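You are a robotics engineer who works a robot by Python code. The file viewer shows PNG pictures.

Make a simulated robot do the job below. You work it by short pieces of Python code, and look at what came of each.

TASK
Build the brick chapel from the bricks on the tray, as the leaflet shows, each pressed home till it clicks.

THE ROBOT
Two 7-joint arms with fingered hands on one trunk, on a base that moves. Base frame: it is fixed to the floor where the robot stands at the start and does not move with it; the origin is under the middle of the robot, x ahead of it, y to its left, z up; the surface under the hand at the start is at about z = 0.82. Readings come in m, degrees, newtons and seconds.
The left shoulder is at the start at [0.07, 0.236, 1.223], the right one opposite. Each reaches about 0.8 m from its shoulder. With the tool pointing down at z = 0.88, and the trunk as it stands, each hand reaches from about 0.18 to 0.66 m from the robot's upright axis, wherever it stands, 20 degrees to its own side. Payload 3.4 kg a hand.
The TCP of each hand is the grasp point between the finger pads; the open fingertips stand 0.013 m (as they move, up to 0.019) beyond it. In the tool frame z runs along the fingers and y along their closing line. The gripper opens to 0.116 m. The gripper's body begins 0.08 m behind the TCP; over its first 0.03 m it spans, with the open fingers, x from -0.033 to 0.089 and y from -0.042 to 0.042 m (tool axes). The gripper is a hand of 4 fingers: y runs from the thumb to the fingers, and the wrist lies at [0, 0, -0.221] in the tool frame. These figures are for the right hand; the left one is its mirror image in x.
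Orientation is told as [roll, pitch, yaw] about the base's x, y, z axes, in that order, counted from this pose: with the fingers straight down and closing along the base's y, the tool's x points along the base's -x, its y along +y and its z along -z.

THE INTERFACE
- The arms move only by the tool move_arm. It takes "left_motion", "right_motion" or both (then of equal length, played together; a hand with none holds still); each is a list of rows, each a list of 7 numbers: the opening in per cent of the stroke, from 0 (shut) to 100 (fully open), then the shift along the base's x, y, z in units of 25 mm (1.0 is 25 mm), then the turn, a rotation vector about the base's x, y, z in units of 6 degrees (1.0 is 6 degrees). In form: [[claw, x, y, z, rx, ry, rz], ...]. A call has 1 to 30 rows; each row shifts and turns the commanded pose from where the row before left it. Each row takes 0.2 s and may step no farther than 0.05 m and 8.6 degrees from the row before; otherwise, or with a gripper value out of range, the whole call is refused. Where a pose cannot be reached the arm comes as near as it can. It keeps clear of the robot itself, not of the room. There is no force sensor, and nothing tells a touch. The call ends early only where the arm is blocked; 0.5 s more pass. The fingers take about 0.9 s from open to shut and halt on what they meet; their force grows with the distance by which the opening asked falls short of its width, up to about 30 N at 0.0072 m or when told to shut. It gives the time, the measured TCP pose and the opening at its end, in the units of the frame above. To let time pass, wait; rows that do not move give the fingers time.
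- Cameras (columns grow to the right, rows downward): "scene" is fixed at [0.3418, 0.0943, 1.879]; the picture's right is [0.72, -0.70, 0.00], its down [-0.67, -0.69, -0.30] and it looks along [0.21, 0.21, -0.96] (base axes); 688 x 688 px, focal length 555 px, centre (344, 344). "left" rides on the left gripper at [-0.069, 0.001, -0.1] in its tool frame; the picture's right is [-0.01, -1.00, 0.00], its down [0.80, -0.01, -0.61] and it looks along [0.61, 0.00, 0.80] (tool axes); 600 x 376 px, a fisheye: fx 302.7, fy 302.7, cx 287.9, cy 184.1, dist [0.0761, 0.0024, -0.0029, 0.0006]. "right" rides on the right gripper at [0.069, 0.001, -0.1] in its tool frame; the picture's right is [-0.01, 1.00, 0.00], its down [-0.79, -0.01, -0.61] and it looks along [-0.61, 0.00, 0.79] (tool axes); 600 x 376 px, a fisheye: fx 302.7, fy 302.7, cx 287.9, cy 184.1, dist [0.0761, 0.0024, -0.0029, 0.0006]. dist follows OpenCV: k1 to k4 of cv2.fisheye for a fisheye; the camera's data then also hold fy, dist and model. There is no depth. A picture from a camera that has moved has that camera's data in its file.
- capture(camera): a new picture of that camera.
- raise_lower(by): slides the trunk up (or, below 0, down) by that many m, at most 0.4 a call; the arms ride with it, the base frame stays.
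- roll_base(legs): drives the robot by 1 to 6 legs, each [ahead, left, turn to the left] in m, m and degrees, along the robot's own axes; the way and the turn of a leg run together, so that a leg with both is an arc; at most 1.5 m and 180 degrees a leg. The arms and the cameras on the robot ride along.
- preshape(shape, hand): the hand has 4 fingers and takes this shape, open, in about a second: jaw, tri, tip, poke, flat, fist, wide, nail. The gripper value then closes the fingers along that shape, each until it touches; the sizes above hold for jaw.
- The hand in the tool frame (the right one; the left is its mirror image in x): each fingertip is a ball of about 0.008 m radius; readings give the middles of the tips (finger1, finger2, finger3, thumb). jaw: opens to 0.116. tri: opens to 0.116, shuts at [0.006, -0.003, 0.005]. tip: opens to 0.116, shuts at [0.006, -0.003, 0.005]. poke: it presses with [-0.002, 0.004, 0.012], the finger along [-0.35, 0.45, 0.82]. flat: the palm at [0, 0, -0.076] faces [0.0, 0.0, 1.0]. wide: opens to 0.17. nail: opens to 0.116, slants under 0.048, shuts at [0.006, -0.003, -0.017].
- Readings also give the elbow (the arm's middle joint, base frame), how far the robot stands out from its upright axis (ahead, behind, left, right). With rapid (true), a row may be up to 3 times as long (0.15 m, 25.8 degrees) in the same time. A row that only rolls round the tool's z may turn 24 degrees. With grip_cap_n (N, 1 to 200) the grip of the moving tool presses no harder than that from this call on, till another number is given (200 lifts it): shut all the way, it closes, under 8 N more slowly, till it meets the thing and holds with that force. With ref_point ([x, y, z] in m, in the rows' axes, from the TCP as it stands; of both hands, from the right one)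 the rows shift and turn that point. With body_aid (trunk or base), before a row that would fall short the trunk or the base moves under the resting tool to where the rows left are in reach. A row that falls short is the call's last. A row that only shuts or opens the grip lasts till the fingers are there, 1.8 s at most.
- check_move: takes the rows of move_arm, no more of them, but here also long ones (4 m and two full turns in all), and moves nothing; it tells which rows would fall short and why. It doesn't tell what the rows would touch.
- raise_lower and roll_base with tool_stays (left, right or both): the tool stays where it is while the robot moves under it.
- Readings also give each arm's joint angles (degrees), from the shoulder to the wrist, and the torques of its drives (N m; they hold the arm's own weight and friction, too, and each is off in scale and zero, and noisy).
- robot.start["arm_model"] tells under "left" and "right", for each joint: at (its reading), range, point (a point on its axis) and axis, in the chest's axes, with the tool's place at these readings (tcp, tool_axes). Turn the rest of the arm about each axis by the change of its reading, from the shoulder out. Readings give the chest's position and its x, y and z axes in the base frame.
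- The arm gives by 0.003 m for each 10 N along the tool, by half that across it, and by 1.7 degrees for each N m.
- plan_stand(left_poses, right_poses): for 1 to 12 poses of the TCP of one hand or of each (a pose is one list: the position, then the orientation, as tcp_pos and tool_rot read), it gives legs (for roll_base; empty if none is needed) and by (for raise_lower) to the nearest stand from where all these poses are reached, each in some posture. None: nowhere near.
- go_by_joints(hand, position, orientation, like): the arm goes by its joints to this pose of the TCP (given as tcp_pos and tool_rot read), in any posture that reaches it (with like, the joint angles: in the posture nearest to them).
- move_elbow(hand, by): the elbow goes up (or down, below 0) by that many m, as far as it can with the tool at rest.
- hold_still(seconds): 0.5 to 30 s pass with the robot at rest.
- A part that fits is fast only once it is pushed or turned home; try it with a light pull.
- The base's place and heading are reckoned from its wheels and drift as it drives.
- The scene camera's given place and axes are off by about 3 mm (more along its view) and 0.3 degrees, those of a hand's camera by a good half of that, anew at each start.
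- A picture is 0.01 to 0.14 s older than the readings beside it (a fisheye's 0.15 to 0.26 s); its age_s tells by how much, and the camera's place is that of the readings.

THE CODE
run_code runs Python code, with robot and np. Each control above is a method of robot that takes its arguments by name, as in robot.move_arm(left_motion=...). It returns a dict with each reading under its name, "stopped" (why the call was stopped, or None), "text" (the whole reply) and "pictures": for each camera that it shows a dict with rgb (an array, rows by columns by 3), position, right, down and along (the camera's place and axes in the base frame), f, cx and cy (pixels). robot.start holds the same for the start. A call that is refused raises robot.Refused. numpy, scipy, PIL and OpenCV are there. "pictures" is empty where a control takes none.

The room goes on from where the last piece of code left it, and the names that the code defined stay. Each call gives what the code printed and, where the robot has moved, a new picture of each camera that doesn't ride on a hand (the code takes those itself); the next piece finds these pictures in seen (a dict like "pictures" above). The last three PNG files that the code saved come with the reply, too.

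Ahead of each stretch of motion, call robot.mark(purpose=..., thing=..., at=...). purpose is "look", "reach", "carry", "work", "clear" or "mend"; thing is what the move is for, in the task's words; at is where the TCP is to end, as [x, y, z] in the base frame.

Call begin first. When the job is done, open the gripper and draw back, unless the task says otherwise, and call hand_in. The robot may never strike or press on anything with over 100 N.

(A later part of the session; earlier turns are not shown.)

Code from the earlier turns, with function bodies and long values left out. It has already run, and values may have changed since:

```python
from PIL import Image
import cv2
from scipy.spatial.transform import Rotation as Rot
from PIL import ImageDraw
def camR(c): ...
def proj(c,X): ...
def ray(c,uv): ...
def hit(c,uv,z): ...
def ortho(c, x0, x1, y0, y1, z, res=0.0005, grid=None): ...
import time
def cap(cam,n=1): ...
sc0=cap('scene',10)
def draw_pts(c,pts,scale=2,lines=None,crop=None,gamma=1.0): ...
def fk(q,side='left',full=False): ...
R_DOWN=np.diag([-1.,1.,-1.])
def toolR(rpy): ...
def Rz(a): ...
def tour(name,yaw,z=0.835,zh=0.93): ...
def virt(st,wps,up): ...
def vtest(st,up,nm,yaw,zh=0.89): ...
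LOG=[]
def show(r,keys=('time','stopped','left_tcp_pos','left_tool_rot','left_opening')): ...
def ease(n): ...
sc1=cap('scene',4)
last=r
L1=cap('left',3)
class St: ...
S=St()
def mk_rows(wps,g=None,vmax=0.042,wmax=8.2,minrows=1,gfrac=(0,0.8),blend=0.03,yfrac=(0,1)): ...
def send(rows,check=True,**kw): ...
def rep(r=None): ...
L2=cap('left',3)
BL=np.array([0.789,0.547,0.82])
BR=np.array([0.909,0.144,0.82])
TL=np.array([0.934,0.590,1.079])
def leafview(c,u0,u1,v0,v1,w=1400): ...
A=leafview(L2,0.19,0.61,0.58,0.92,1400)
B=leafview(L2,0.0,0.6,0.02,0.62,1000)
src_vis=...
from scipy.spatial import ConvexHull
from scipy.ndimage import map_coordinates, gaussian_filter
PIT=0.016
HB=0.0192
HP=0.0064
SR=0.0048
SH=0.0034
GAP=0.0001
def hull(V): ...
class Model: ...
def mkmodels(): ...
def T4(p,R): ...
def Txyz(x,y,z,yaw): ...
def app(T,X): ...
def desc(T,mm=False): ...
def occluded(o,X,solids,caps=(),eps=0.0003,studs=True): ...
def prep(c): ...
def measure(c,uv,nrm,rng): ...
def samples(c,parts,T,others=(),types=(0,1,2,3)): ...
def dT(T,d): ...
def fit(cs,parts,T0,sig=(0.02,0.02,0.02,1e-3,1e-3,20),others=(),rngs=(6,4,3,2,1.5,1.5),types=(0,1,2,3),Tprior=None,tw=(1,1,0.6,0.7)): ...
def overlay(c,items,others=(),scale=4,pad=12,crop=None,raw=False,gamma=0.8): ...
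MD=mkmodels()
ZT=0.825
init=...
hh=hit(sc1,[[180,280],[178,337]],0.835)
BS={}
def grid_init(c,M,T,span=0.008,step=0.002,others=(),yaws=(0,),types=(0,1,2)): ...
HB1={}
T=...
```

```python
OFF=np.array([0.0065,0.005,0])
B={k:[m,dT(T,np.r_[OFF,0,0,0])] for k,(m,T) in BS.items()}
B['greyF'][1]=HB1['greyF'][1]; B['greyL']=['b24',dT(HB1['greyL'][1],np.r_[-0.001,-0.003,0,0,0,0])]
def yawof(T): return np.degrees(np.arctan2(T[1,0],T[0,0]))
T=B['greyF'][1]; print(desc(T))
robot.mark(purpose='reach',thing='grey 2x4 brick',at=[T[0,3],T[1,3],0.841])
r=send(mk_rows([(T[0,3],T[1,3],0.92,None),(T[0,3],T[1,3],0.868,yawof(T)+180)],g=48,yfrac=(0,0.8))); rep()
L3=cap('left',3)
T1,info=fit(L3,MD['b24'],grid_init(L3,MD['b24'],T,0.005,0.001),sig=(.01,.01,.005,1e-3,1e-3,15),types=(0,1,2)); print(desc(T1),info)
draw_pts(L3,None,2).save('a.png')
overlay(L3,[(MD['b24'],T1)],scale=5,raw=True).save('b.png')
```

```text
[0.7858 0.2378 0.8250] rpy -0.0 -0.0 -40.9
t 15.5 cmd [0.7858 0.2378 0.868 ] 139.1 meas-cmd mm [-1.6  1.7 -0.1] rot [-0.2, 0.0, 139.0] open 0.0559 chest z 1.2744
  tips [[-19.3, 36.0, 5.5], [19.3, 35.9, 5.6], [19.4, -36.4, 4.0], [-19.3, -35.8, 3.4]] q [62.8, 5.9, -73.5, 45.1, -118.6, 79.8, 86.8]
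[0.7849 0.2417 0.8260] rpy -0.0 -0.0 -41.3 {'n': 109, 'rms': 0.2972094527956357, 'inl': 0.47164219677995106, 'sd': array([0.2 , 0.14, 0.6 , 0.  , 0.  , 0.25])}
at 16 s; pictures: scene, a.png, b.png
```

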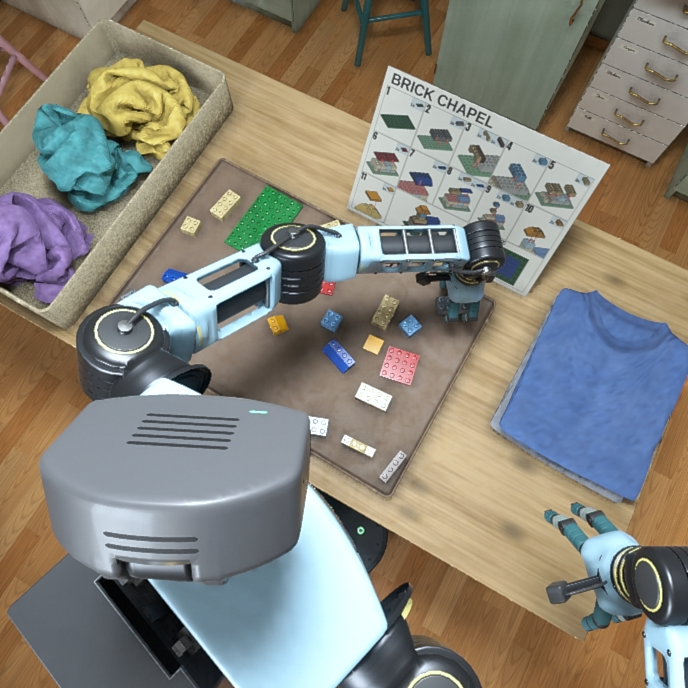

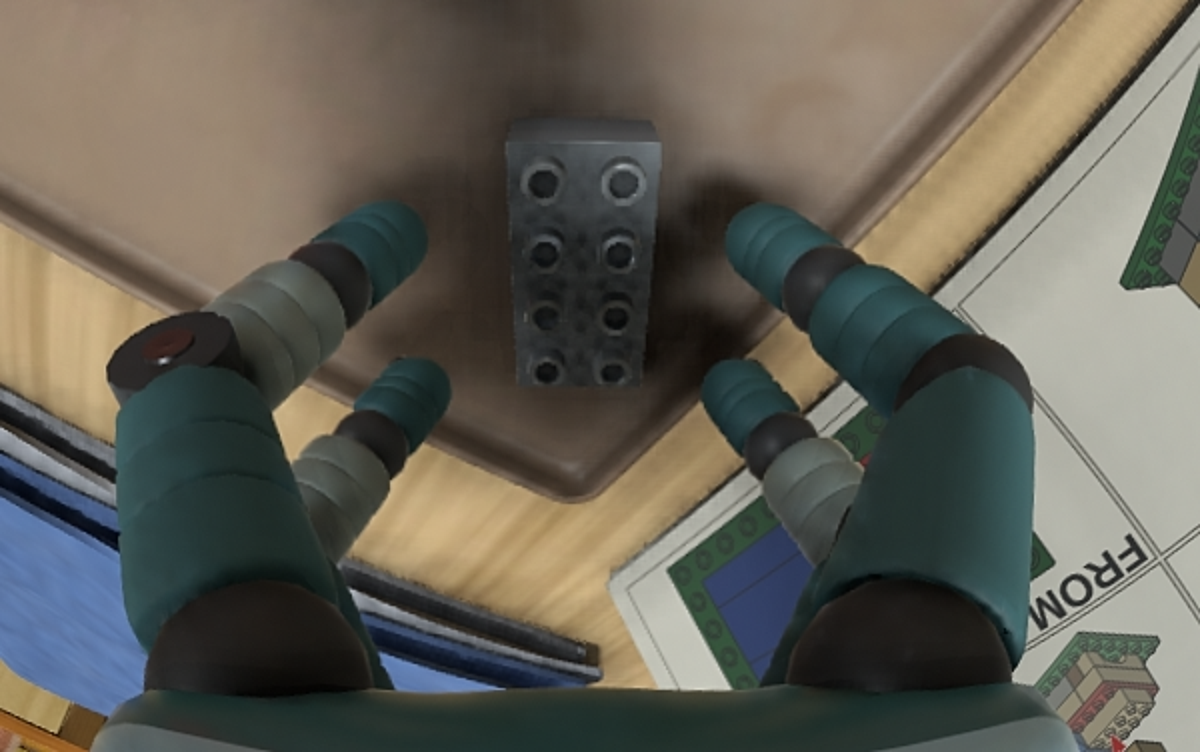

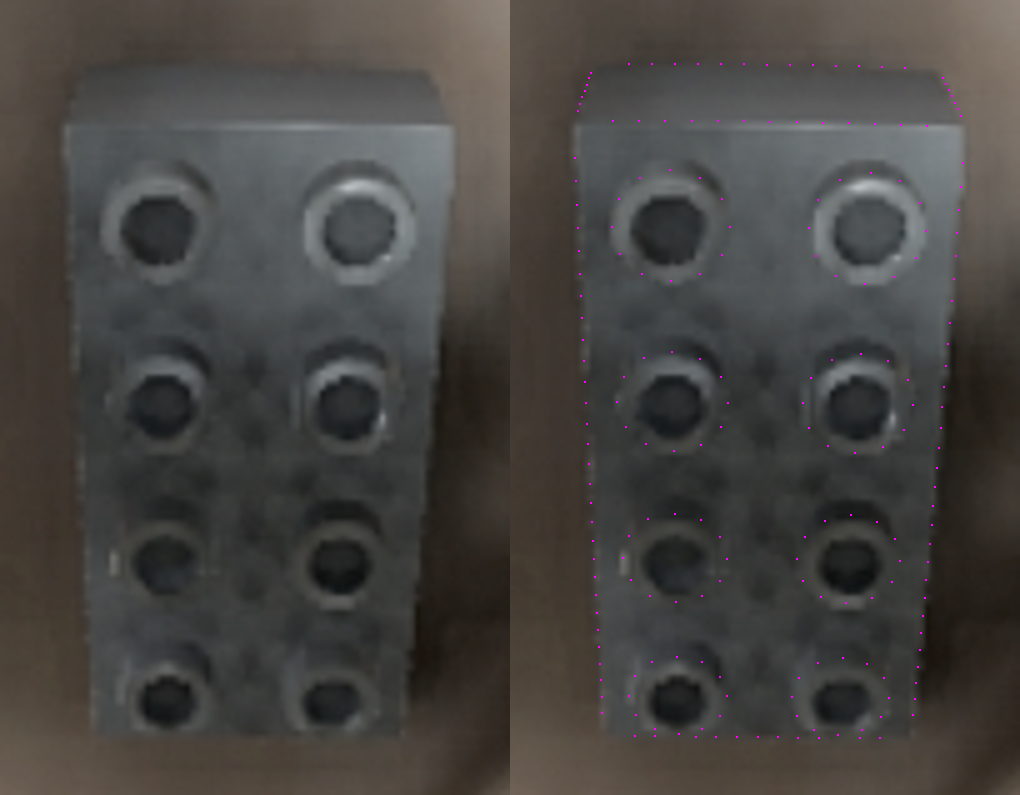

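```python
src_vis=src_vis.replace("GAP=0.0001","GAP=0.0001; SI=0.0031")
src_vis=src_vis.replace("tan.append((-np.sin(a),np.cos(a),0)); typ.append(3)","tan.append((-np.sin(a),np.cos(a),0)); typ.append(3)\n                pts.append((cx+SI*np.cos(a),cy+SI*np.sin(a),h+SH)); tan.append((-np.sin(a),np.cos(a),0)); typ.append(4)")
src_vis=src_vis.replace("types=(0,1,2,3)","types=(0,1,2,3,4)").replace("tw=(1,1,0.6,0.7)","tw=(1,1,0.6,0.4,0.6)")
src_vis=src_vis.replace("w=np.where(score.max(1)>0,np.clip((b-4)/16,0,1),0)","br=prof.mean((1,2)); w=np.where(score.max(1)>0,np.clip((b-2.5)/(4+0.08*br),0,1),0)")
exec(src_vis); MD=mkmodels()
def resid_by_type(c,parts,T,others=(),rng=1.5):
    if isinstance(parts,Model): parts=[(parts,np.eye(4))]
    P,TT,TY=samples(c,parts,T,others); uv=proj(c,app(T,P)); t2=proj(c,app(T,P+TT*1e-4))-uv; t2/=np.linalg.norm(t2,axis=1,keepdims=True)
    n=np.c_[-t2[:,1],t2[:,0]]; off,w=measure(c,uv,n,rng); return P,TT,TY,off,w,n,uv
T2,info=fit(L3,MD['b24'],T1,sig=(.01,.01,.005,1e-3,1e-3,15),rngs=(2,1.5,1.5)); print(desc(T2),info)
P,TT,TY,off,w,n,uv=resid_by_type(L3,MD['b24'],T2)
for t in (3,4): k=TY==t; print(t,'mean off px',np.average(off[k],weights=w[k]),'w',w[k].mean())
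for SH in (0.0030,0.0034,0.0038,0.0042,0.0046):
  for SI in (0.0030,0.0032):
    M=Model(4,2,HB); T3,info=fit(L3,M,T2,sig=(.01,.01,.005,1e-3,1e-3,15),rngs=(1.5,1.5)); print(SH,SI,desc(T3),round(info['rms'],3),round(info['inl'],3))
SH=0.0034; SI=0.0031
# nominal camera in tool frame
for c,r in ((L1,last),(L2,LOG[0][3]),(L3,LOG[1][3])):
    Rt=toolR(r['left_tool_rot']); print(((np.array(c['position'])-r['left_tcp_pos'])@Rt*1000).round(1),(camR(c)@Rt).round(4).tolist())
rc=robot.capture(camera='left'); print(rc.keys(), rc.get('left_tcp_pos'), S.r['left_tcp_pos'])
```

```text
[0.7848 0.2417 0.8268] rpy -0.0 -0.0 -41.3 {'n': 301, 'rms': 0.3772453451848304, 'inl': 0.4116793157812827, 'sd': array([0.14, 0.11, 0.34, 0.  , 0.  , 0.17])}
3 mean off px -0.3777214619767206 w 0.7739608
4 mean off px -0.2886701185358283 w 0.9886706
0.003 0.003 [0.7848 0.2417 0.8271] rpy -0.0 -0.0 -41.3 0.356 0.434
0.003 0.0032 [0.7850 0.2416 0.8268] rpy -0.0 -0.0 -41.3 0.416 0.349
0.0034 0.003 [0.7847 0.2417 0.8269] rpy -0.0 -0.0 -41.3 0.35 0.445
0.0034 0.0032 [0.7848 0.2417 0.8267] rpy -0.0 -0.0 -41.3 0.414 0.367
0.0038 0.003 [0.7848 0.2418 0.8266] rpy -0.0 -0.0 -41.3 0.328 0.472
0.0038 0.0032 [0.7848 0.2417 0.8264] rpy -0.0 -0.0 -41.3 0.39 0.39
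0.0042 0.003 [0.7848 0.2418 0.8262] rpy -0.0 -0.0 -41.2 0.328 0.45
0.0042 0.0032 [0.7849 0.2417 0.8261] rpy -0.0 -0.0 -41.3 0.379 0.389
0.0046 0.003 [0.7848 0.2417 0.8258] rpy -0.0 -0.0 -41.3 0.333 0.447
0.0046 0.0032 [0.7849 0.2417 0.8257] rpy -0.0 -0.0 -41.3 0.374 0.398
[-69.4  -0.3 -99.1] [[-0.0072, -1.0, 0.0029], [0.7942, -0.0074, -0.6075], [0.6076, -0.0021, 0.7943]]
[-68.7   0.5 -99.4] [[-0.01, -0.9999, 0.0017], [0.7949, -0.0089, -0.6067], [0.6067, -0.0047, 0.7949]]
[-67.7  -0.2 -98.7] [[-0.0087, -1.0, -0.0017], [0.7945, -0.0059, -0.6072], [0.6072, -0.0066, 0.7946]]
dict_keys(['stopped', 'text', 'taken', 'pictures']) None [0.7842, 0.2395, 0.8679]
at 16 s; pictures: none, as the robot has not moved
```

```python
src_vis=src_vis.replace("SR=0.0048; SH=0.0034","SR=0.00465; SH=0.004").replace("SI=0.0031","SI=0.00295")
exec(src_vis); MD=mkmodels()
CAM_p=np.array([-0.0688,0.0005,-0.0995]); M_=np.array([[-0.0087,-1,0.001],[0.7945,-0.0074,-0.607],[0.607,-0.0045,0.7946]]); U_,_,Vt_=np.linalg.svd(M_); CAM_R=U_@Vt_
PICS=[]
def finger_caps(tips):
    caps=[]
    for t in np.array(tips):
        sg=np.sign(t[1]); 
        # knuckle path (tool frame), rough
        K=np.array([t[0],sg*(0.062+0.30*(abs(t[1])-0.036)),-0.036-0.25*(abs(t[1])-0.036)]); Bs=np.array([t[0],sg*0.028,-0.085])
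        for s in np.linspace(0,1,9): caps.append((t+(K-t)*s,0.0092+0.003*s))
        for s in np.linspace(0,1,7)[1:]: caps.append((K+(Bs-K)*s,0.014))
    return caps
def setcam(c,Tt):
    c['Tt']=Tt; c['position']=app(Tt,CAM_p); A=CAM_R@Tt[:3,:3].T; c['right'],c['down'],c['along']=A
    c['caps']=[(app(Tt,p),r) for p,r in finger_caps(c['tips'])]; return c
def hcap(n=3):
    c=cap('left',n); c['raw']={k:np.array(c[k]) for k in('position','right','down','along')}
    c['tips']=S.r['left_fingertips']; c['read']=T4(S.r['left_tcp_pos'],toolR(S.r['left_tool_rot'])); c['cmd']=T4(S.p,S.R)
    setcam(c,c['cmd']); PICS.append(c); return c
c=hcap(); TF,info=fit(c,MD['b24'],dT(T2,np.r_[0.001,-0.0017,0,0,0,0]),sig=(.01,.01,.005,1e-3,1e-3,15),rngs=(4,3,2,1.5,1.5)); print(desc(TF),info)
tgt=(TF[0,3],TF[1,3],0.826+0.0145+0.005,yawof(TF)+180)
rows=mk_rows([tgt],minrows=3)+[[20,0,0,0,0,0,0]]
r=send(rows); rep()
c=hcap(); TH,info=fit(c,MD['b24'],TF,sig=(.01,.01,.005,2,2,15),rngs=(5,3,2,1.5,1.5)); print(desc(TH),info)
print('in tool',desc(np.linalg.inv(c['Tt']@T4([0,0,0],R_DOWN))@TH,True))
overlay(c,[(MD['b24'],TH)],scale=3.5,pad=50,raw=True).save('b.png')
```

```text
[0.7848 0.2400 0.8272] rpy -0.0 -0.0 -41.1 {'n': 299, 'rms': 0.3065800459868473, 'inl': 0.47328663776476043, 'sd': array([0.13, 0.11, 0.31, 0.  , 0.  , 0.16])}
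t 17.7 cmd [0.7848 0.24   0.8455] 138.9 meas-cmd mm [0.1 0.3 0.6] rot [-0.2, 0.0, 139.0] open 0.0264 chest z 1.2744
  tips [[-19.1, 17.2, 3.1], [18.7, 16.8, 3.2], [20.0, -17.8, 3.5], [-18.9, -18.7, 2.7]] q [61.7, 3.6, -74.0, 39.7, -118.8, 76.6, 84.5]
[0.7841 0.2405 0.8252] rpy -0.3 -0.2 -40.9 {'n': 266, 'rms': 0.34033329221887126, 'inl': 0.4374102046475151, 'sd': array([0.24, 0.22, 0.28, 0.47, 0.46, 0.21])}
in tool [0.83 0.04 -20.27]mm rpy -0.34 -0.17 -179.77
at 18 s; pictures: scene, b.png
```

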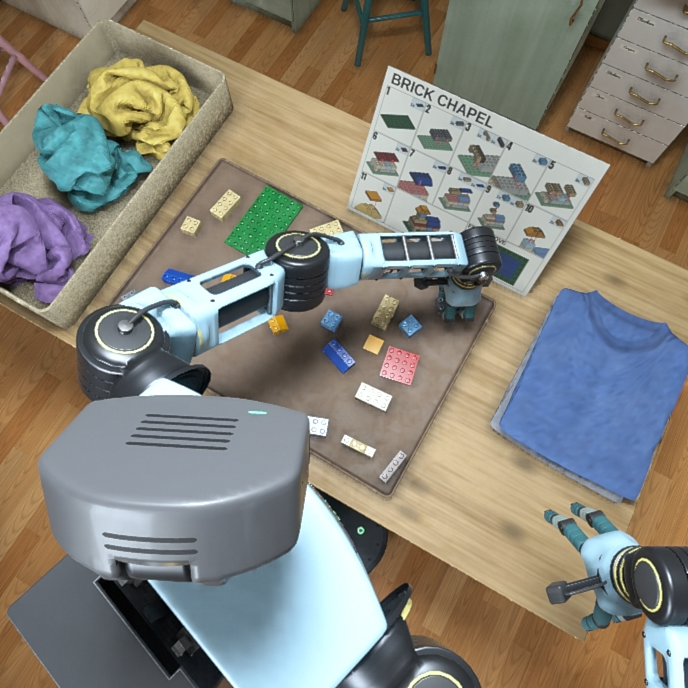

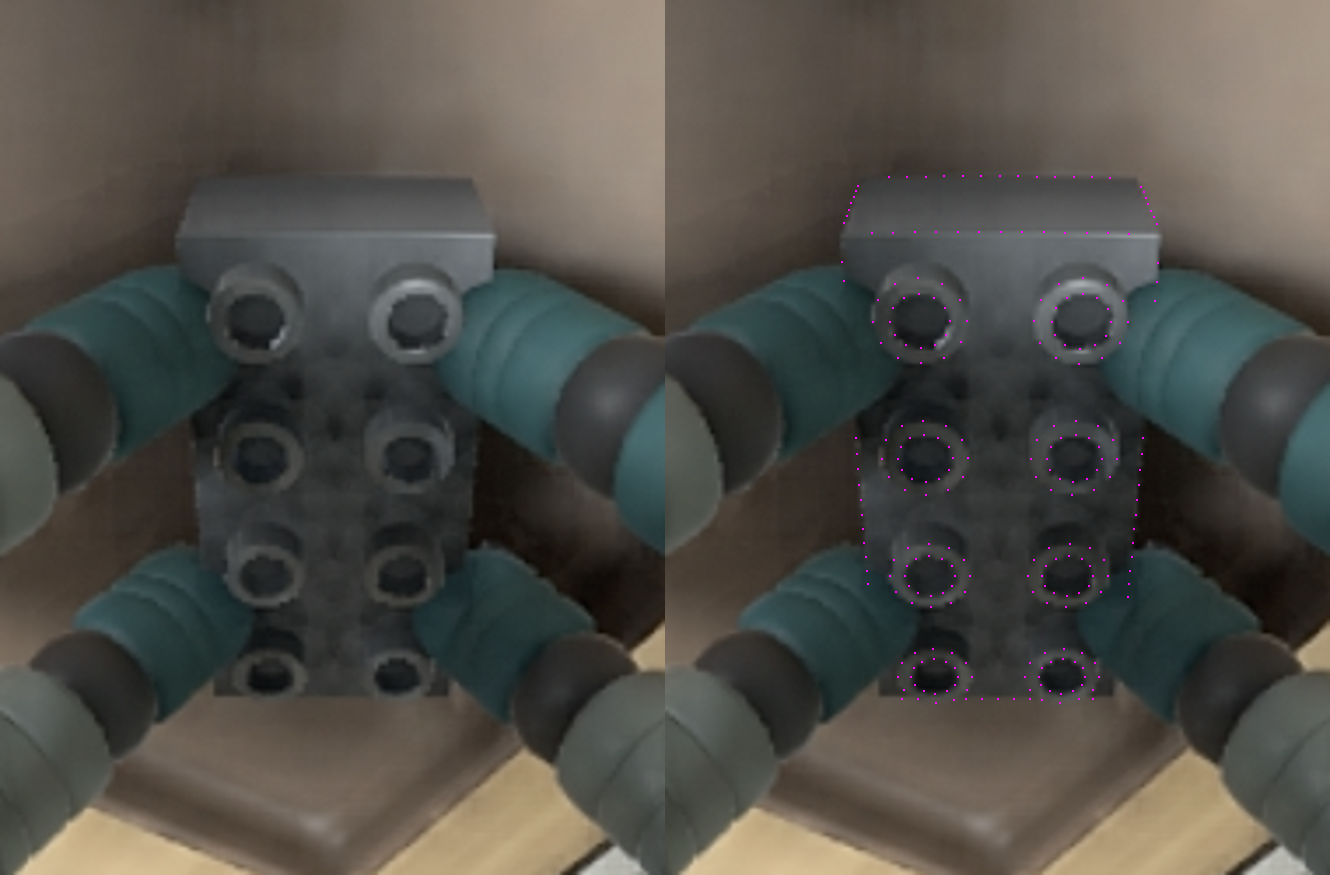

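```python
def ball_lines(c,r=0.008):
    out=[]
    for t in c['tips']:
        p=app(c['Tt'],np.array(t)); d=p-c['position']; d/=np.linalg.norm(d); u=np.cross(d,[0,0,1]); u/=np.linalg.norm(u); v=np.cross(d,u)
        a=np.linspace(0,2*np.pi,40); out.append(p+r*(np.cos(a)[:,None]*u+np.sin(a)[:,None]*v))
    return out
c0,c1=PICS[-2],PICS[-1]
a=draw_pts(c0,None,4,lines=ball_lines(c0),crop=(130,50,450,250),gamma=0.7); b=draw_pts(c1,None,4,lines=ball_lines(c1),crop=(130,50,450,250),gamma=0.7)
I=Image.new('RGB',(1280,1600)); I.paste(a,(0,0)); I.paste(b,(0,800)); I.save('a.png')
print(S.r['text'][:900])
```

```text
time: 17.7
left_tcp_pos: [0.7849, 0.2403, 0.8461]
left_tool_rot: [-0.2, 0.0, 139.0]
left_opening: 0.0264
left_shape: tip
left_fingertips: [[-0.0191, 0.0172, 0.0031], [0.0187, 0.0168, 0.0032], [0.02, -0.0178, 0.0035], [-0.0189, -0.0187, 0.0027]]
left_joint angles: [61.7, 3.6, -74.0, 39.7, -118.8, 76.6, 84.5]
left_joint torques: [13.41, -1.51, 3.5, 2.48, -0.02, -0.06, 0.04]
left_elbow: [0.5304, 0.3918, 1.1501]
right_tcp_pos: [0.522, -0.1559, 1.1206]
right_tool_rot: [0.0, 0.1, -30.0]
right_opening: 0.1158
right_shape: jaw
right_fingertips: [[0.0181, 0.0668, 0.0051], [-0.0192, 0.0662, 0.0048], [-0.0197, -0.0661, 0.0047], [0.0191, -0.0658, 0.0052]]
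right_joint angles: [85.3, 94.3, -69.7, 138.3, 102.0, -100.1, -15.0]
right_joint torques: [4.12, 1.24, 7.55, -1.86, 0.04, 0.04, 0.02]
right_elbow: [0.2876, -0.3476, 1.2817]
left joints allow a turn about the tool's z of: [250.0, -90.0]
trunk travel
at 18 s; pictures: a.png
```

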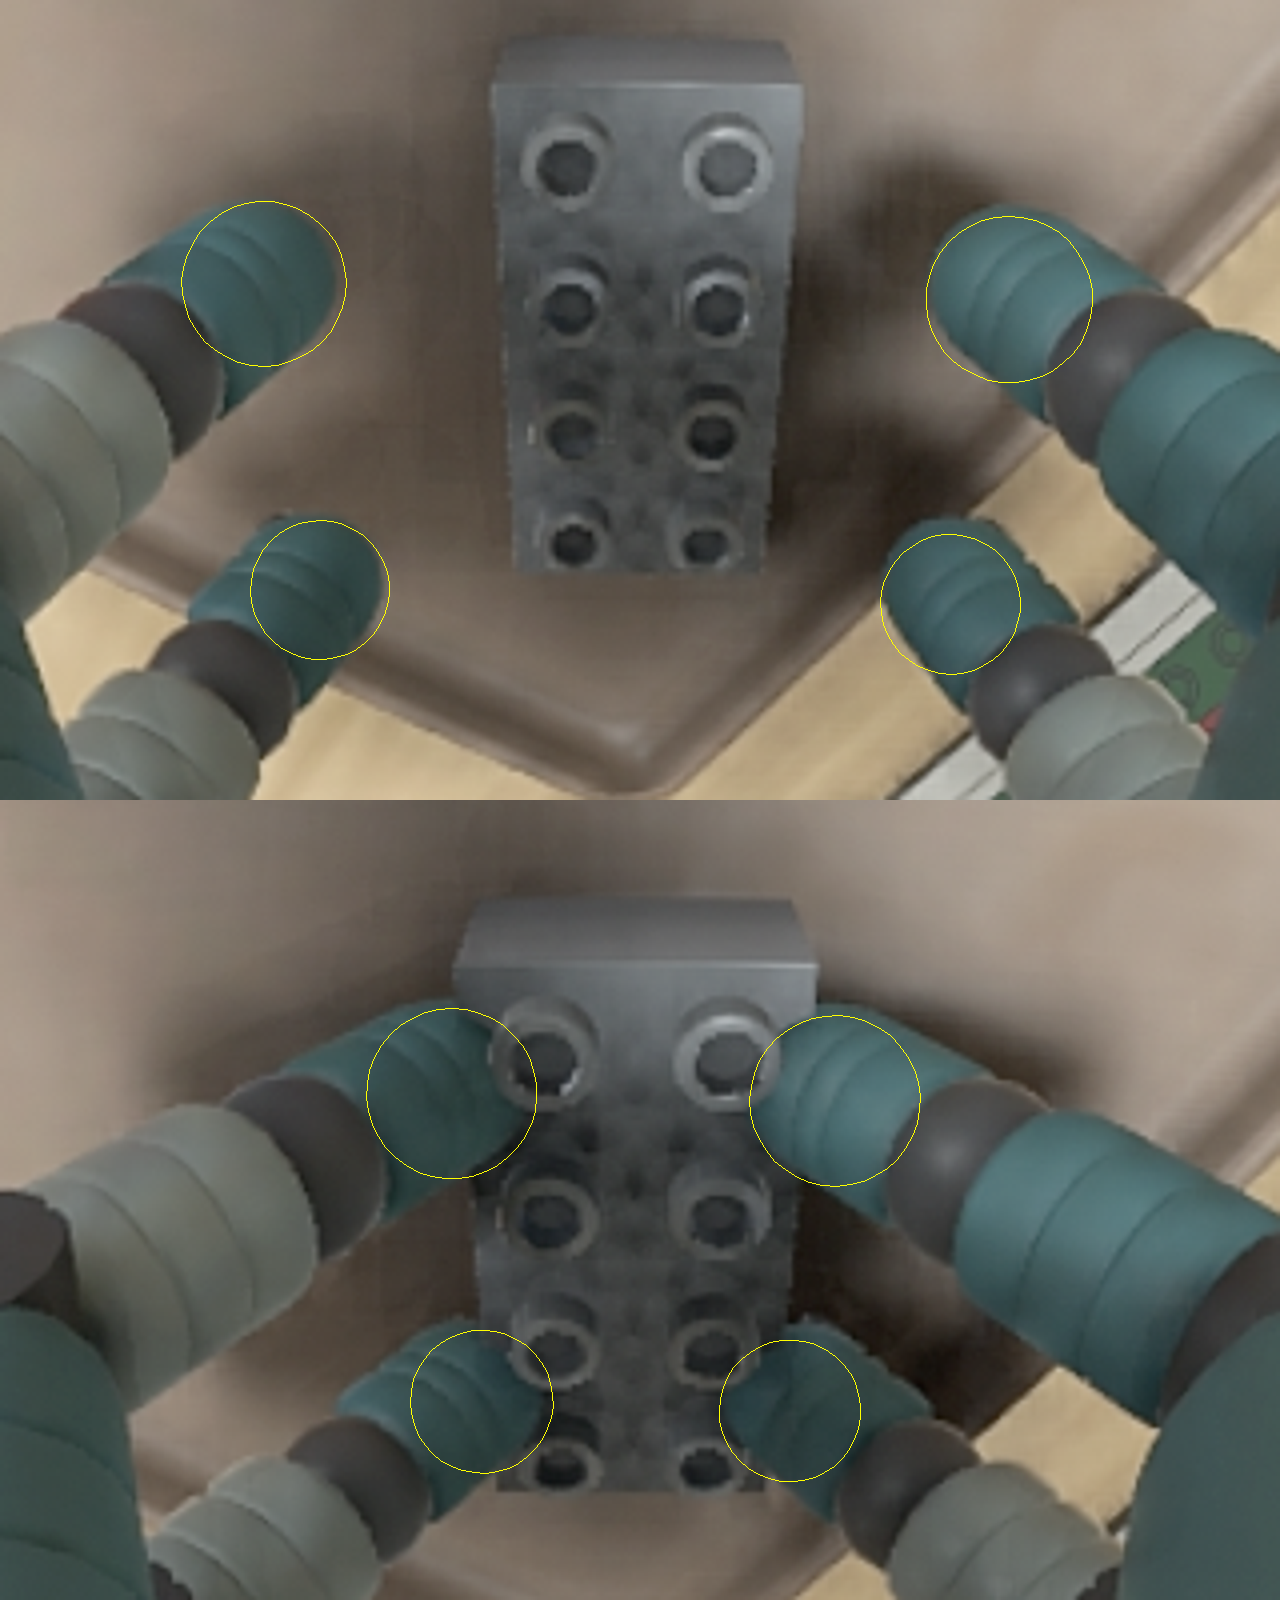

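```python
def loc(a,b,z,yaw): return Txyz((a-5)*PIT,(b-3)*PIT,z,yaw)
Z1=HP; Z2=Z1+HB; Z3=Z2+HB; Z4=Z3+HP; Z5=Z4+HB; Z6=Z5+HB; Z7=Z6+HB; Z8=Z7+HB
PLAN={'greyF':loc(5,4,Z1,0),'greyN':loc(5,2,Z1,0),'greyL':loc(8,3,Z1,90),'brown':loc(2.5,3,Z1,90),'arch':loc(1.5,3,Z1,90)}
TB=B['base'][1].copy(); BUILT=[(MD['base'],np.eye(4))]
def Tcmd(): return T4(S.p,S.R)
def handframe(Tt): return Tt@T4([0,0,0],R_DOWN)     # z up, x toward the camera
G=np.linalg.inv(handframe(Tcmd()))@TH               # brick in hand
def hand_for(Tbrick,G):
    Hh=Tbrick@np.linalg.inv(G); return Hh[:3,3],yawof(Hh)
goal=TB@PLAN['greyF']@Txyz(0,0,0,180)
p,ya=hand_for(goal,G); print(p,ya)
robot.mark(purpose='carry',thing='grey 2x4 brick',at=p.round(4).tolist())
r=send(mk_rows([(S.p[0],S.p[1],0.90,None),(p[0],p[1],0.90,None),(p[0],p[1],p[2]+0.014,ya)],yfrac=(0.08,0.92))); rep()
c=hcap()
TH,i1=fit(c,MD['b24'],handframe(Tcmd())@G,sig=(.005,.005,.005,3,3,5),rngs=(5,3,2,1.5,1.5)); print('held',desc(np.linalg.inv(handframe(Tcmd()))@TH,True),i1)
oth=[(MD['b24'],TH)]
TB1,i2=fit(c,BUILT,grid_init(c,BUILT,TB,0.005,0.001,oth),sig=(.01,.01,.005,.5,.5,5),others=oth); print('base',desc(TB1),i2)
overlay(c,[(MD['b24'],TH),(BUILT,TB1)],scale=3.6,pad=25).save('b.png')
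```

```text
[0.63502287 0.65693931 0.85166602] 14.002146640572596
t 23.1 cmd [0.635  0.6569 0.8657] 14.0 meas-cmd mm [-1.4 -0.3 -1. ] rot [0.0, -0.2, 14.0] open 0.0227 chest z 1.2749
  tips [[-19.5, 17.6, 3.7], [19.0, 17.7, 4.0], [19.1, -19.0, 4.3], [-18.9, -17.6, 3.4]] q [49.6, 76.5, -75.3, 83.0, -96.4, 64.3, -69.2]
held [1.01 -0.08 -21.29]mm rpy -0.25 -0.21 -179.16 {'n': 267, 'rms': 0.29783035020316323, 'inl': 0.5154332612337691, 'sd': array([0.22, 0.2 , 0.25, 0.53, 0.32, 0.2 ])}
base [0.6425 0.6464 0.8264] rpy 0.3 0.1 14.0 {'n': 620, 'rms': 0.32813967208950934, 'inl': 0.4305625908653582, 'sd': array([0.07, 0.05, 0.13, 0.19, 0.11, 0.06])}
at 23 s; pictures: scene, b.png
```

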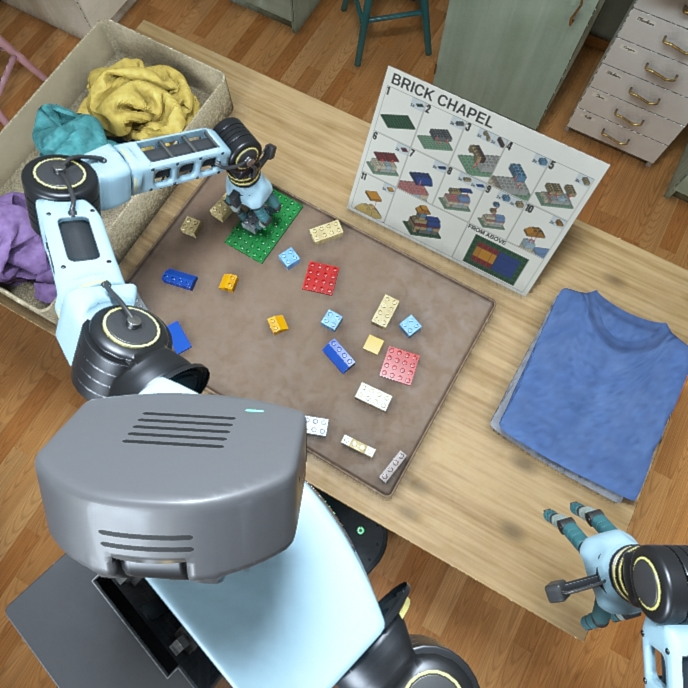

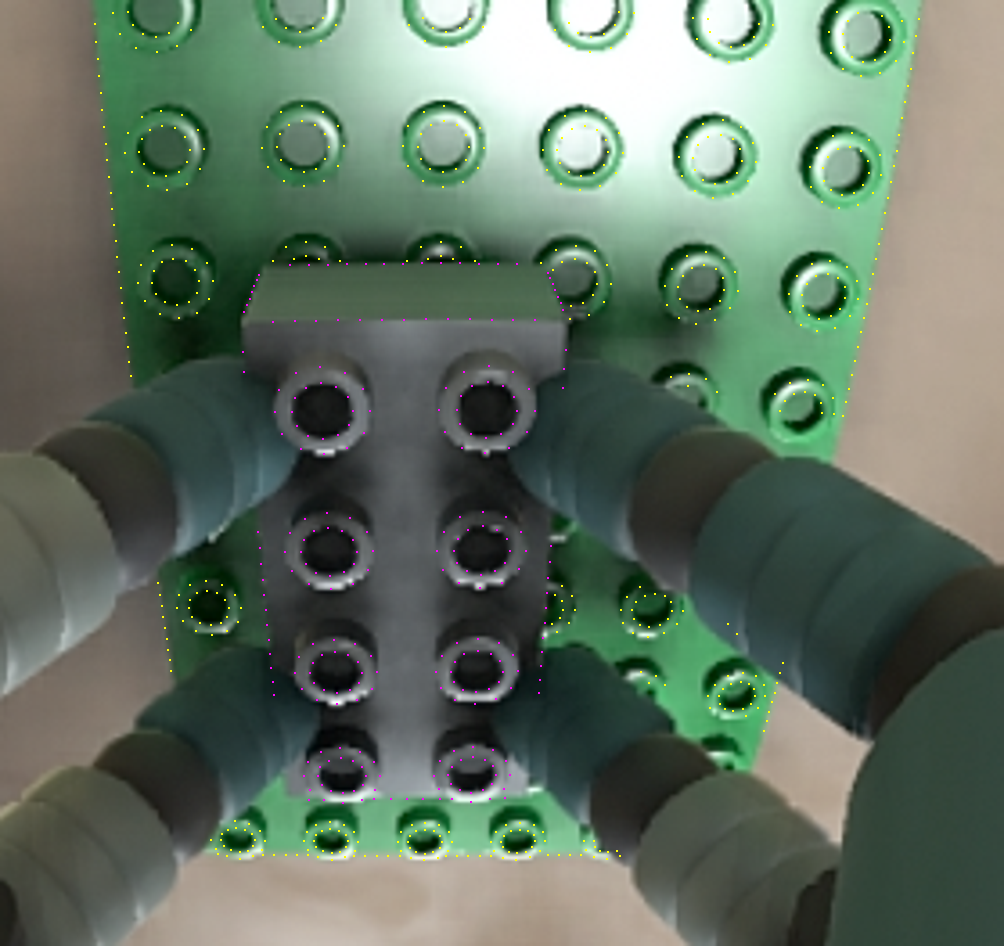

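```python
TB=TB1.copy()
def flat(T): return Txyz(*T[:3,3],yawof(T))
def err(TH,TB,Lc):
    E=np.linalg.inv(TB@Lc)@TH
    if abs(yawof(E))>90: E=E@Txyz(0,0,0,180)
    d=(TB@Lc)[:3,:3]@E[:3,3]; db=TB[:3,:3].T@d
    return db,yawof(E),Rot.from_matrix(TB[:3,:3].T@TH[:3,:3]@Rz(-yawof(np.linalg.inv(TB)@TH))).as_rotvec()[:2]*57.3
def perr(TH,TB,Lc):
    db,dy,tl=err(TH,TB,Lc); print('ERR a,b,z mm',(db*1000).round(2),'yaw %.2f'%dy,'tilt about a,b',tl.round(1))
def aim(TH,TB,Lc):
    """TCP pose that brings the held brick home"""
    db,dy,_=err(TH,TB,Lc); goal=(TB@Lc)[:3,3]; off=Rz(-dy)@(S.p-TH[:3,3]); return goal+off,S.yaw-dy
perr(TH,TB,PLAN['greyF'])
p,ya=aim(TH,TB,PLAN['greyF']); print(p,ya)
robot.mark(purpose='work',thing='press grey brick home',at=p.round(4).tolist())
G=np.linalg.inv(handframe(Tcmd()))@TH
rows=mk_rows([(p[0],p[1],p[2]+0.008,ya)],minrows=2)
d=(S.p+np.array(rows)[:,1:4].sum(0)*0.025)
rows+=[[S.g,0,0,-0.002/0.025,0,0,0]]*4
r=send(rows); rep()
def look_both(M,G,Lc,n=3,img='b.png',sigH=(.004,.004,.005,4,4,4),scale=3.4):
    global TB
    c=hcap(n); Th=handframe(Tcmd())@G
    Tb,i2=fit(c,BUILT,TB,sig=(.005,.005,.005,.7,.7,3),others=[(M,Th)],rngs=(6,4,3,2,1.5,1.5))
    oth=[(m,Tb@t) for m,t in BUILT]
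    Th,i1=fit(c,M,Th,sig=sigH,others=[],rngs=(6,4,3,2,1.5,1.5))
    Tb,i2=fit(c,BUILT,Tb,sig=(.005,.005,.005,.7,.7,3),others=[(M,Th)],rngs=(2,1.5,1.5),Tprior=TB)
    print('held',desc(np.linalg.inv(handframe(Tcmd()))@Th,True),i1['n'],round(i1['inl'],2),i1['sd']); print('base',desc(Tb),i2['n'],round(i2['inl'],2),i2['sd'])
    perr(Th,Tb,Lc)
    if img: overlay(c,[(M,Th),(BUILT,Tb)],scale=scale,pad=15).save(img)
    return c,Th,Tb
c,TH,Tb=look_both(MD['b24'],G,PLAN['greyF']); print(S.r['left_joint torques'])
```

```text
ERR a,b,z mm [-3.75 -3.97 11.5 ] yaw 0.83 tilt about a,b [-0.1  0.1]
[0.63767119 0.66176953 0.85418205] 13.176572696039244
t 24.9 cmd [0.6377 0.6618 0.8542] 13.2 meas-cmd mm [-0.4 -1.7 10.3] rot [0.1, -0.2, 13.3] open 0.0205 chest z 1.2748
  tips [[-19.4, 13.7, 3.0], [18.7, 14.5, 2.6], [18.6, -14.6, 3.3], [-17.5, -15.0, 2.4]] q [49.6, 75.1, -75.0, 80.2, -96.0, 64.3, -71.6]
held [1.81 -0.12 -21.21]mm rpy -1.72 1.94 -179.56 238 0.14 [0.32 0.31 0.42 0.86 0.53 0.36]
base [0.6429 0.6465 0.8253] rpy -0.7 0.2 13.9 736 0.13 [0.12 0.08 0.21 0.31 0.18 0.09]
ERR a,b,z mm [ 0.37 -0.15  1.53] yaw -0.27 tilt about a,b [ 2.5 -2.2]
[-0.58, 3.02, -0.98, 0.4, -0.19, 0.08, 0.05]
at 25 s; pictures: scene, b.png
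```

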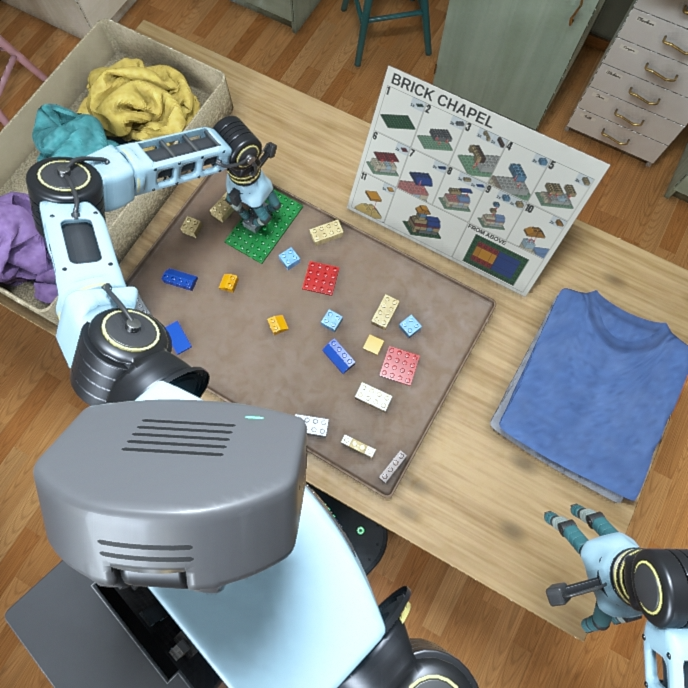

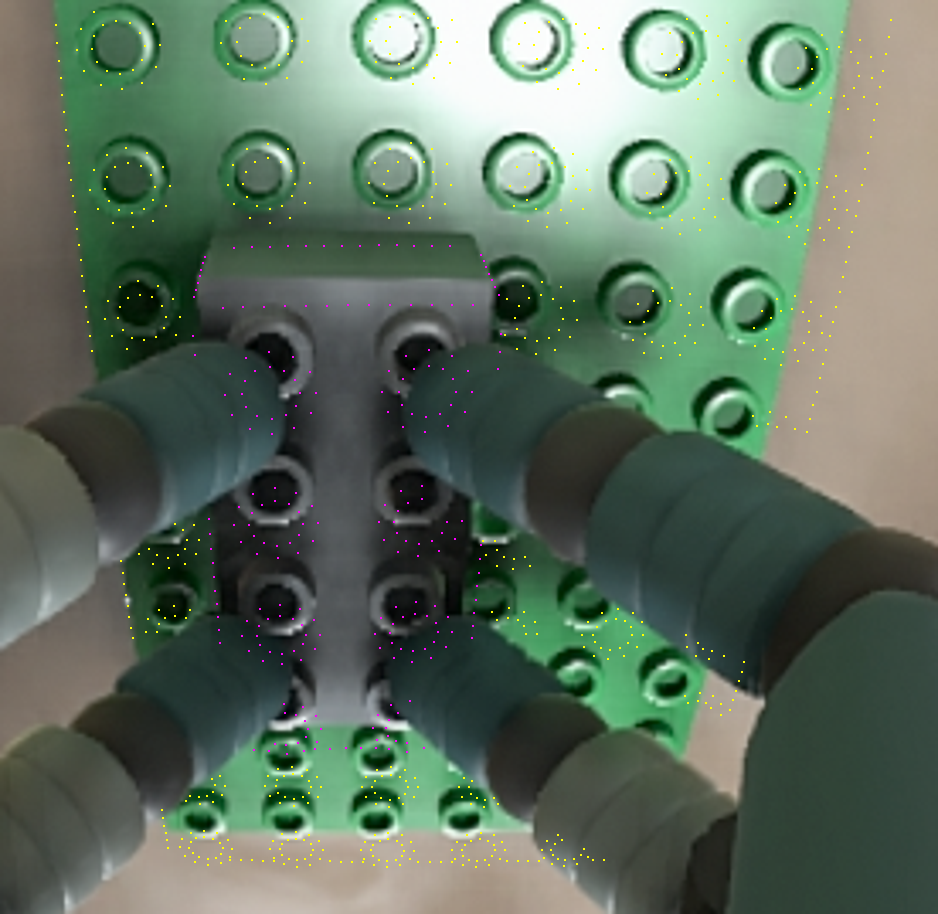

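```python
setcam(c,T4(c['read'][:3,3],S.R))
Tb,i2=fit(c,BUILT,TB,sig=(.005,.005,.005,.7,.7,3),others=[(MD['b24'],TB@PLAN['greyF'])]); print(desc(Tb),i2)
for dz in (0,0.002,0.004):
    Th,i1=fit(c,MD['b24'],dT(Tb@PLAN['greyF'],np.r_[0,0,dz,0,0,0]),sig=(.004,.004,.005,4,4,4)); perr(Th,Tb,PLAN['greyF']); print(i1)
overlay(c,[(MD['b24'],Th),(BUILT,Tb)],scale=3.4,pad=15).save('b.png')
for l in LOG[-3:]: print(l[3]['left_joint torques'])
```

```text
[0.6426 0.6466 0.8276] rpy 0.0 0.3 14.2 {'n': 705, 'rms': 0.4930988519690674, 'inl': 0.26245749103896165, 'sd': array([0.08, 0.06, 0.13, 0.23, 0.12, 0.07])}
ERR a,b,z mm [ 0.15 -1.45  1.22] yaw -1.32 tilt about a,b [ 0.5 -2.1]
{'n': 187, 'rms': 0.44971421656286403, 'inl': 0.29131001108151705, 'sd': array([0.3 , 0.27, 0.42, 0.74, 0.52, 0.27])}
ERR a,b,z mm [-0.22 -1.56  4.29] yaw -1.10 tilt about a,b [0.6 0.5]
{'n': 193, 'rms': 0.3231632931247558, 'inl': 0.4791602083284003, 'sd': array([0.24, 0.24, 0.3 , 0.65, 0.39, 0.25])}
ERR a,b,z mm [-0.22 -1.56  4.31] yaw -1.10 tilt about a,b [0.6 0.5]
{'n': 193, 'rms': 0.32333854296352654, 'inl': 0.47917112159914305, 'sd': array([0.24, 0.24, 0.3 , 0.65, 0.39, 0.25])}
[13.41, -1.51, 3.5, 2.48, -0.02, -0.06, 0.04]
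[7.9, 6.41, 5.7, 0.79, -0.06, -0.01, 0.07]
[-0.58, 3.02, -0.98, 0.4, -0.19, 0.08, 0.05]
at 25 s; pictures: b.png
```

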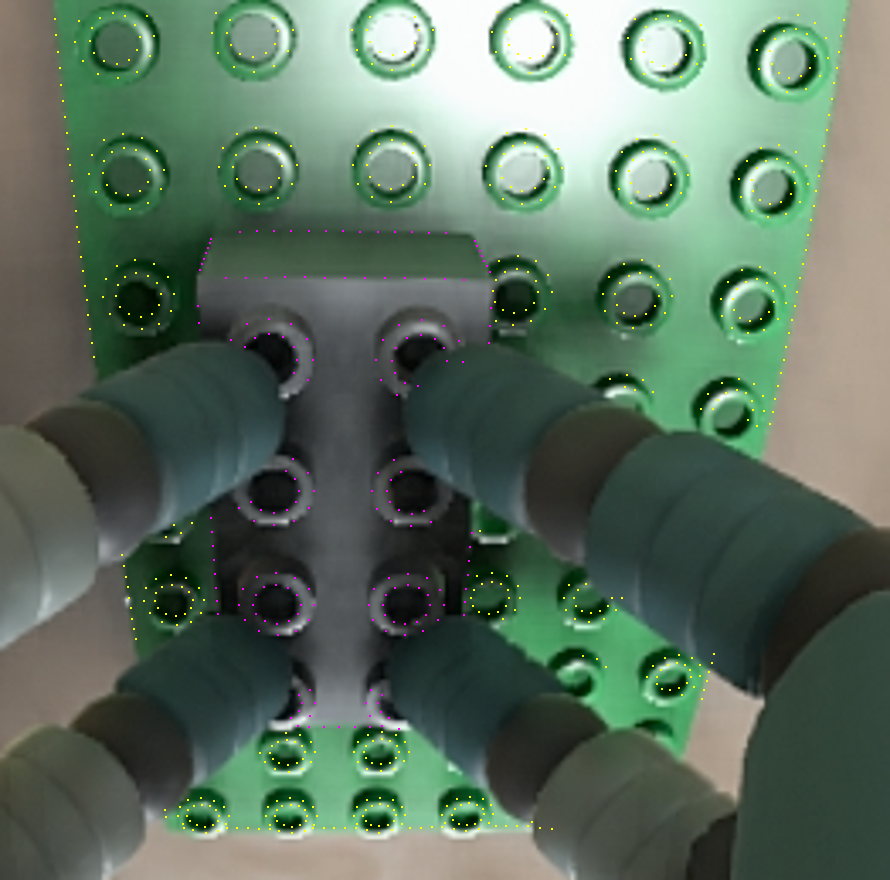

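```python
src_vis=src_vis.replace("tan.append((-np.sin(a),np.cos(a),0)); typ.append(4)","tan.append((-np.sin(a),np.cos(a),0)); typ.append(4)\n                pts.append((cx+SR*np.cos(a),cy+SR*np.sin(a),h+1e-5)); tan.append((-np.sin(a),np.cos(a),0)); typ.append(5)\n                pts.append((cx+SI*np.cos(a),cy+SI*np.sin(a),h+1e-5)); tan.append((-np.sin(a),np.cos(a),0)); typ.append(6)")
src_vis=src_vis.replace("types=(0,1,2,3,4)","types=(0,1,2,3,4,5,6)").replace("tw=(1,1,0.6,0.4,0.6)","tw=(1.5,1.5,0.8,0.4,0.6,0.3,0.2)")
src_vis=src_vis.replace("d2=((Q[ok][:,None,:]-st[None])**2).sum(2).min(1)","Xl=app(Ti,X[ok]); own=(((Xl[:,None,:2]-st[None])**2).sum(2)<(SR+0.0001)**2)&(np.abs(Xl[:,2]-M.h-SH/2)<SH/2+1e-4)[:,None]; d2=(((Q[ok][:,None,:]-st[None])**2).sum(2)+own).min(1)")
src_vis=src_vis.replace("    P,TT,TY,X=P[ok],TT[ok],TY[ok],X[ok]\n","""    ol=app(np.linalg.inv(T),o); V=ol-P; nr=np.c_[TT[:,1],-TT[:,0]]; hs=V[:,:2]/np.maximum(V[:,2:3],1e-3)*SH; fac=(hs*nr).sum(1)
    ok&=~((TY==5)&(fac<0.0007))
    ok&=~((TY==6)&((np.linalg.norm(nr*SI+hs,axis=1)>SI-0.0006)))
    P,TT,TY,X=P[ok],TT[ok],TY[ok],X[ok]
""")
src_vis+=r'''
def gfit(c,parts,T0,others=(),span=(0.003,0.003,0.004),yaws=(0,),ntop=4,sig=(.005,.005,.005,1,1,4),types=(0,1,2,3,4,5,6),step=0.0005):
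    """search over image shift and range, then refine the best few"""
    if isinstance(parts,Model): parts=[(parts,np.eye(4))]
    g=prep(c)
    if 'G3' not in c:
        sm=[gaussian_filter(ch,0.5) for ch in g]; br=gaussian_filter(sum(g)/3,3)*0.08+4
        gx=np.stack([np.gradient(s,axis=1)/br for s in sm],-1); gy=np.stack([np.gradient(s,axis=0)/br for s in sm],-1)
        c['G3']=[cv2.resize(a.astype(np.float32),None,fx=3,fy=3,interpolation=cv2.INTER_LINEAR) for a in((gx*gx).sum(2),(gx*gy).sum(2),(gy*gy).sum(2))]
    A,Bb,C=c['G3']; P,TT,TY=samples(c,parts,T0,others,types)
    if len(P)<6: return T0,dict(n=0,rms=9,inl=0,sd=np.ones(6))
    if len(P)>700: k=np.random.RandomState(0).permutation(len(P))[:700]; P,TT,TY=P[k],TT[k],TY[k]
    wt=np.array((2,2,1,0.6,0.8,0.4,0.3))[TY]
    ctr=app(T0,P).mean(0); v=ctr-np.array(c['position']); v=v/abs(v[2]); cand=[]
    gx_=np.arange(-span[0],span[0]+1e-9,step); gy_=np.arange(-span[1],span[1]+1e-9,step); DX,DY=[a.ravel() for a in np.meshgrid(gx_,gy_)]
    for ya in yaws:
        for dz in np.arange(-span[2],span[2]+1e-9,0.001):
            T1=dT(T0,np.r_[-v*dz,0,0,np.radians(ya)]); X=app(T1,P); uv=proj(c,X)
            t2=proj(c,app(T1,P+TT*1e-4))-uv; t2/=np.linalg.norm(t2,axis=1,keepdims=True)+1e-12; nx,ny=-t2[:,1],t2[:,0]
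            Jx=(proj(c,X+[1e-3,0,0])-proj(c,X-[1e-3,0,0]))/2e-3; Jy=(proj(c,X+[0,1e-3,0])-proj(c,X-[0,1e-3,0]))/2e-3
            U=uv[None]+DX[:,None,None]*Jx[None]+DY[:,None,None]*Jy[None]
            j=np.clip((U[...,0]*3+1.5).astype(int),0,A.shape[1]-1); i=np.clip((U[...,1]*3+1.5).astype(int),0,A.shape[0]-1)
            m=np.sqrt(np.maximum(A[i,j]*nx*nx+2*Bb[i,j]*nx*ny+C[i,j]*ny*ny,0)); s=(np.sqrt(np.minimum(m,2.5))*wt).sum(1)/wt.sum()
            k=s.argmax(); cand.append((s[k],dT(T1,np.r_[DX[k],DY[k],0,0,0,0])))
    cand.sort(key=lambda a:-a[0]); out=[]
    for s,T1 in cand[:ntop]:
        T2,info=fit(c,parts,T1,sig=sig,others=others,rngs=(2,1.5,1.2,1.2),types=types,Tprior=T0); info['score']=round(float(s),3); out.append((info['inl'],T2,info))
    out.sort(key=lambda a:-a[0]); out[0][2]['spread']=round(float(max(np.linalg.norm(o[1][:3,3]-out[0][1][:3,3]) for o in out)*1000),2)
    return out[0][1],out[0][2]
def fi(i): return 'n%d inl%.2f rms%.2f spread %s'%(i['n'],i['inl'],i['rms'],i.get('spread'))
'''
open('vis.py','w').write(src_vis); exec(src_vis); MD=mkmodels(); BUILT=[(MD['base'],np.eye(4))]
t=time.time()
Tb,i2=gfit(c,BUILT,TB,others=[(MD['b24'],Th)]); print(desc(Tb),fi(i2))
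Th,i1=gfit(c,MD['b24'],Th,sig=(.005,.005,.005,3,3,4)); perr(Th,Tb,PLAN['greyF']); print(fi(i1),time.time()-t)
cp=PICS[-2]
Thp,i1=gfit(cp,MD['b24'],handframe(cp['Tt'])@G,sig=(.005,.005,.005,3,3,4)); Tbp,i2=gfit(cp,BUILT,TB,others=[(MD['b24'],Thp)]); print('hover',desc(Tbp),fi(i2),fi(i1)); perr(Thp,Tbp,PLAN['greyF'])
overlay(c,[(MD['b24'],Th),(BUILT,Tb)],scale=5,crop=(210,0,460,170)).save('b.png')
```

```text
[0.6415 0.6465 0.8280] rpy 0.4 0.3 13.8 n884 inl0.42 rms0.30 spread 0.01
ERR a,b,z mm [ 0.81 -1.62  3.73] yaw -0.77 tilt about a,b [0.2 0.5]
n233 inl0.52 rms0.29 spread 0.0 1.4237499237060547
hover [0.6425 0.6464 0.8264] rpy 0.4 0.1 14.0 n770 inl0.44 rms0.29 spread 1.75 n329 inl0.52 rms0.27 spread 0.08
ERR a,b,z mm [-3.81 -3.92 11.42] yaw 0.82 tilt about a,b [-0.2  0.2]
at 25 s; pictures: b.png
```

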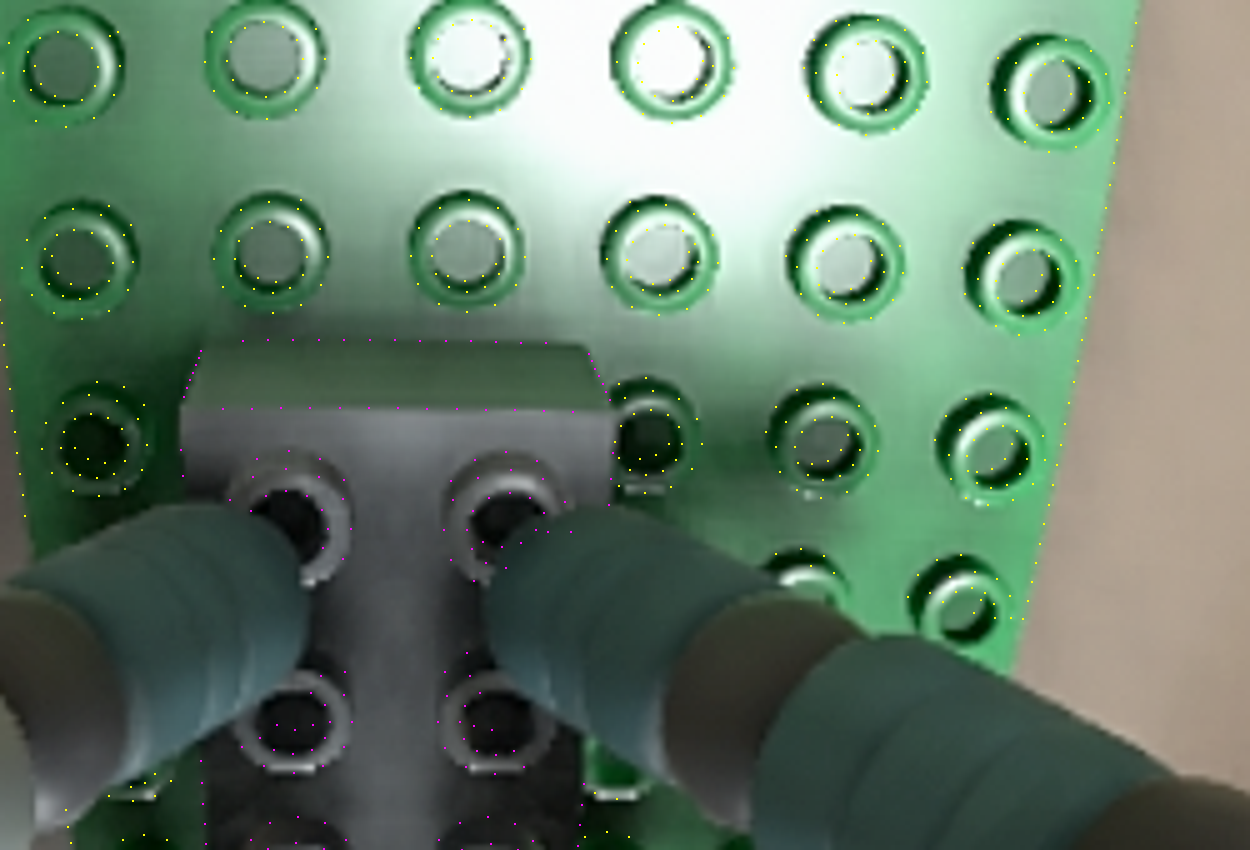

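```python
def ab(da,db,dz=0): return Rz(yawof(TB))@np.array([da,db,dz])/1000
def row(d=(0,0,0),dyaw=0,g=None): return [S.g if g is None else g,*map(float,np.array(d)/0.025),0.,0.,dyaw/6]
def look_both(M,Th0,Lc,n=3,img='b.png',scale=3.2,use='read',span=(0.003,0.003,0.004),sigH=(.005,.005,.005,4,4,4),Gh=None,yaws=(0,)):
    c=hcap(n)
    if use=='read': setcam(c,T4(c['read'][:3,3],S.R))
    elif use=='z': setcam(c,T4(np.r_[S.p[:2],c['read'][2,3]],S.R))
    if Gh is not None: Th0=handframe(c['Tt'])@Gh
    Th,i1=gfit(c,M,Th0,sig=sigH,span=span,yaws=yaws)
    Tb,i2=gfit(c,BUILT,TB,others=[(M,Th)],sig=(.005,.005,.005,.7,.7,3))
    print('held',desc(np.linalg.inv(handframe(c['Tt']))@Th,True),fi(i1)); print('base',desc(Tb),fi(i2))
    perr(Th,Tb,Lc)
    if img: overlay(c,[(M,Th),(BUILT,Tb)],scale=scale,pad=10).save(img)
    return c,Th,Tb
robot.mark(purpose='mend',thing='grey brick onto its studs',at=(S.p+ab(-0.8,2.0,6.5)).round(4).tolist())
rows=[row((0,0,0.0035)),row((0,0,0.003))]+[row(ab(-0.8,2.0)/3,0.8/3)]*3
r=send(rows); rep()
c,Th,Tb=look_both(MD['b24'],Th,PLAN['greyF']); print(S.r['left_joint torques'])
```

```text
t 26.5 cmd [0.6364 0.6635 0.8607] 14.0 meas-cmd mm [ 0.8 -1.6  3.1] rot [-0.2, -0.3, 13.7] open 0.0252 chest z 1.2738
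  tips [[-19.4, 17.9, 3.7], [19.6, 19.1, 5.0], [18.9, -18.7, 4.1], [-19.0, -19.3, 4.5]] q [49.5, 75.7, -74.9, 80.6, -95.6, 64.1, -71.4]
held [1.66 -1.66 -27.89]mm rpy 0.94 0.46 -1.55 n300 inl0.50 rms0.30 spread 0.12
base [0.6415 0.6468 0.8253] rpy 0.6 0.2 14.2 n909 inl0.44 rms0.29 spread 0.01
ERR a,b,z mm [ 1.17 -1.87  4.08] yaw -1.76 tilt about a,b [0.3 0.2]
[3.23, 6.75, 1.74, -0.12, -0.61, 0.56, 0.04]
at 27 s; pictures: scene, b.png
```

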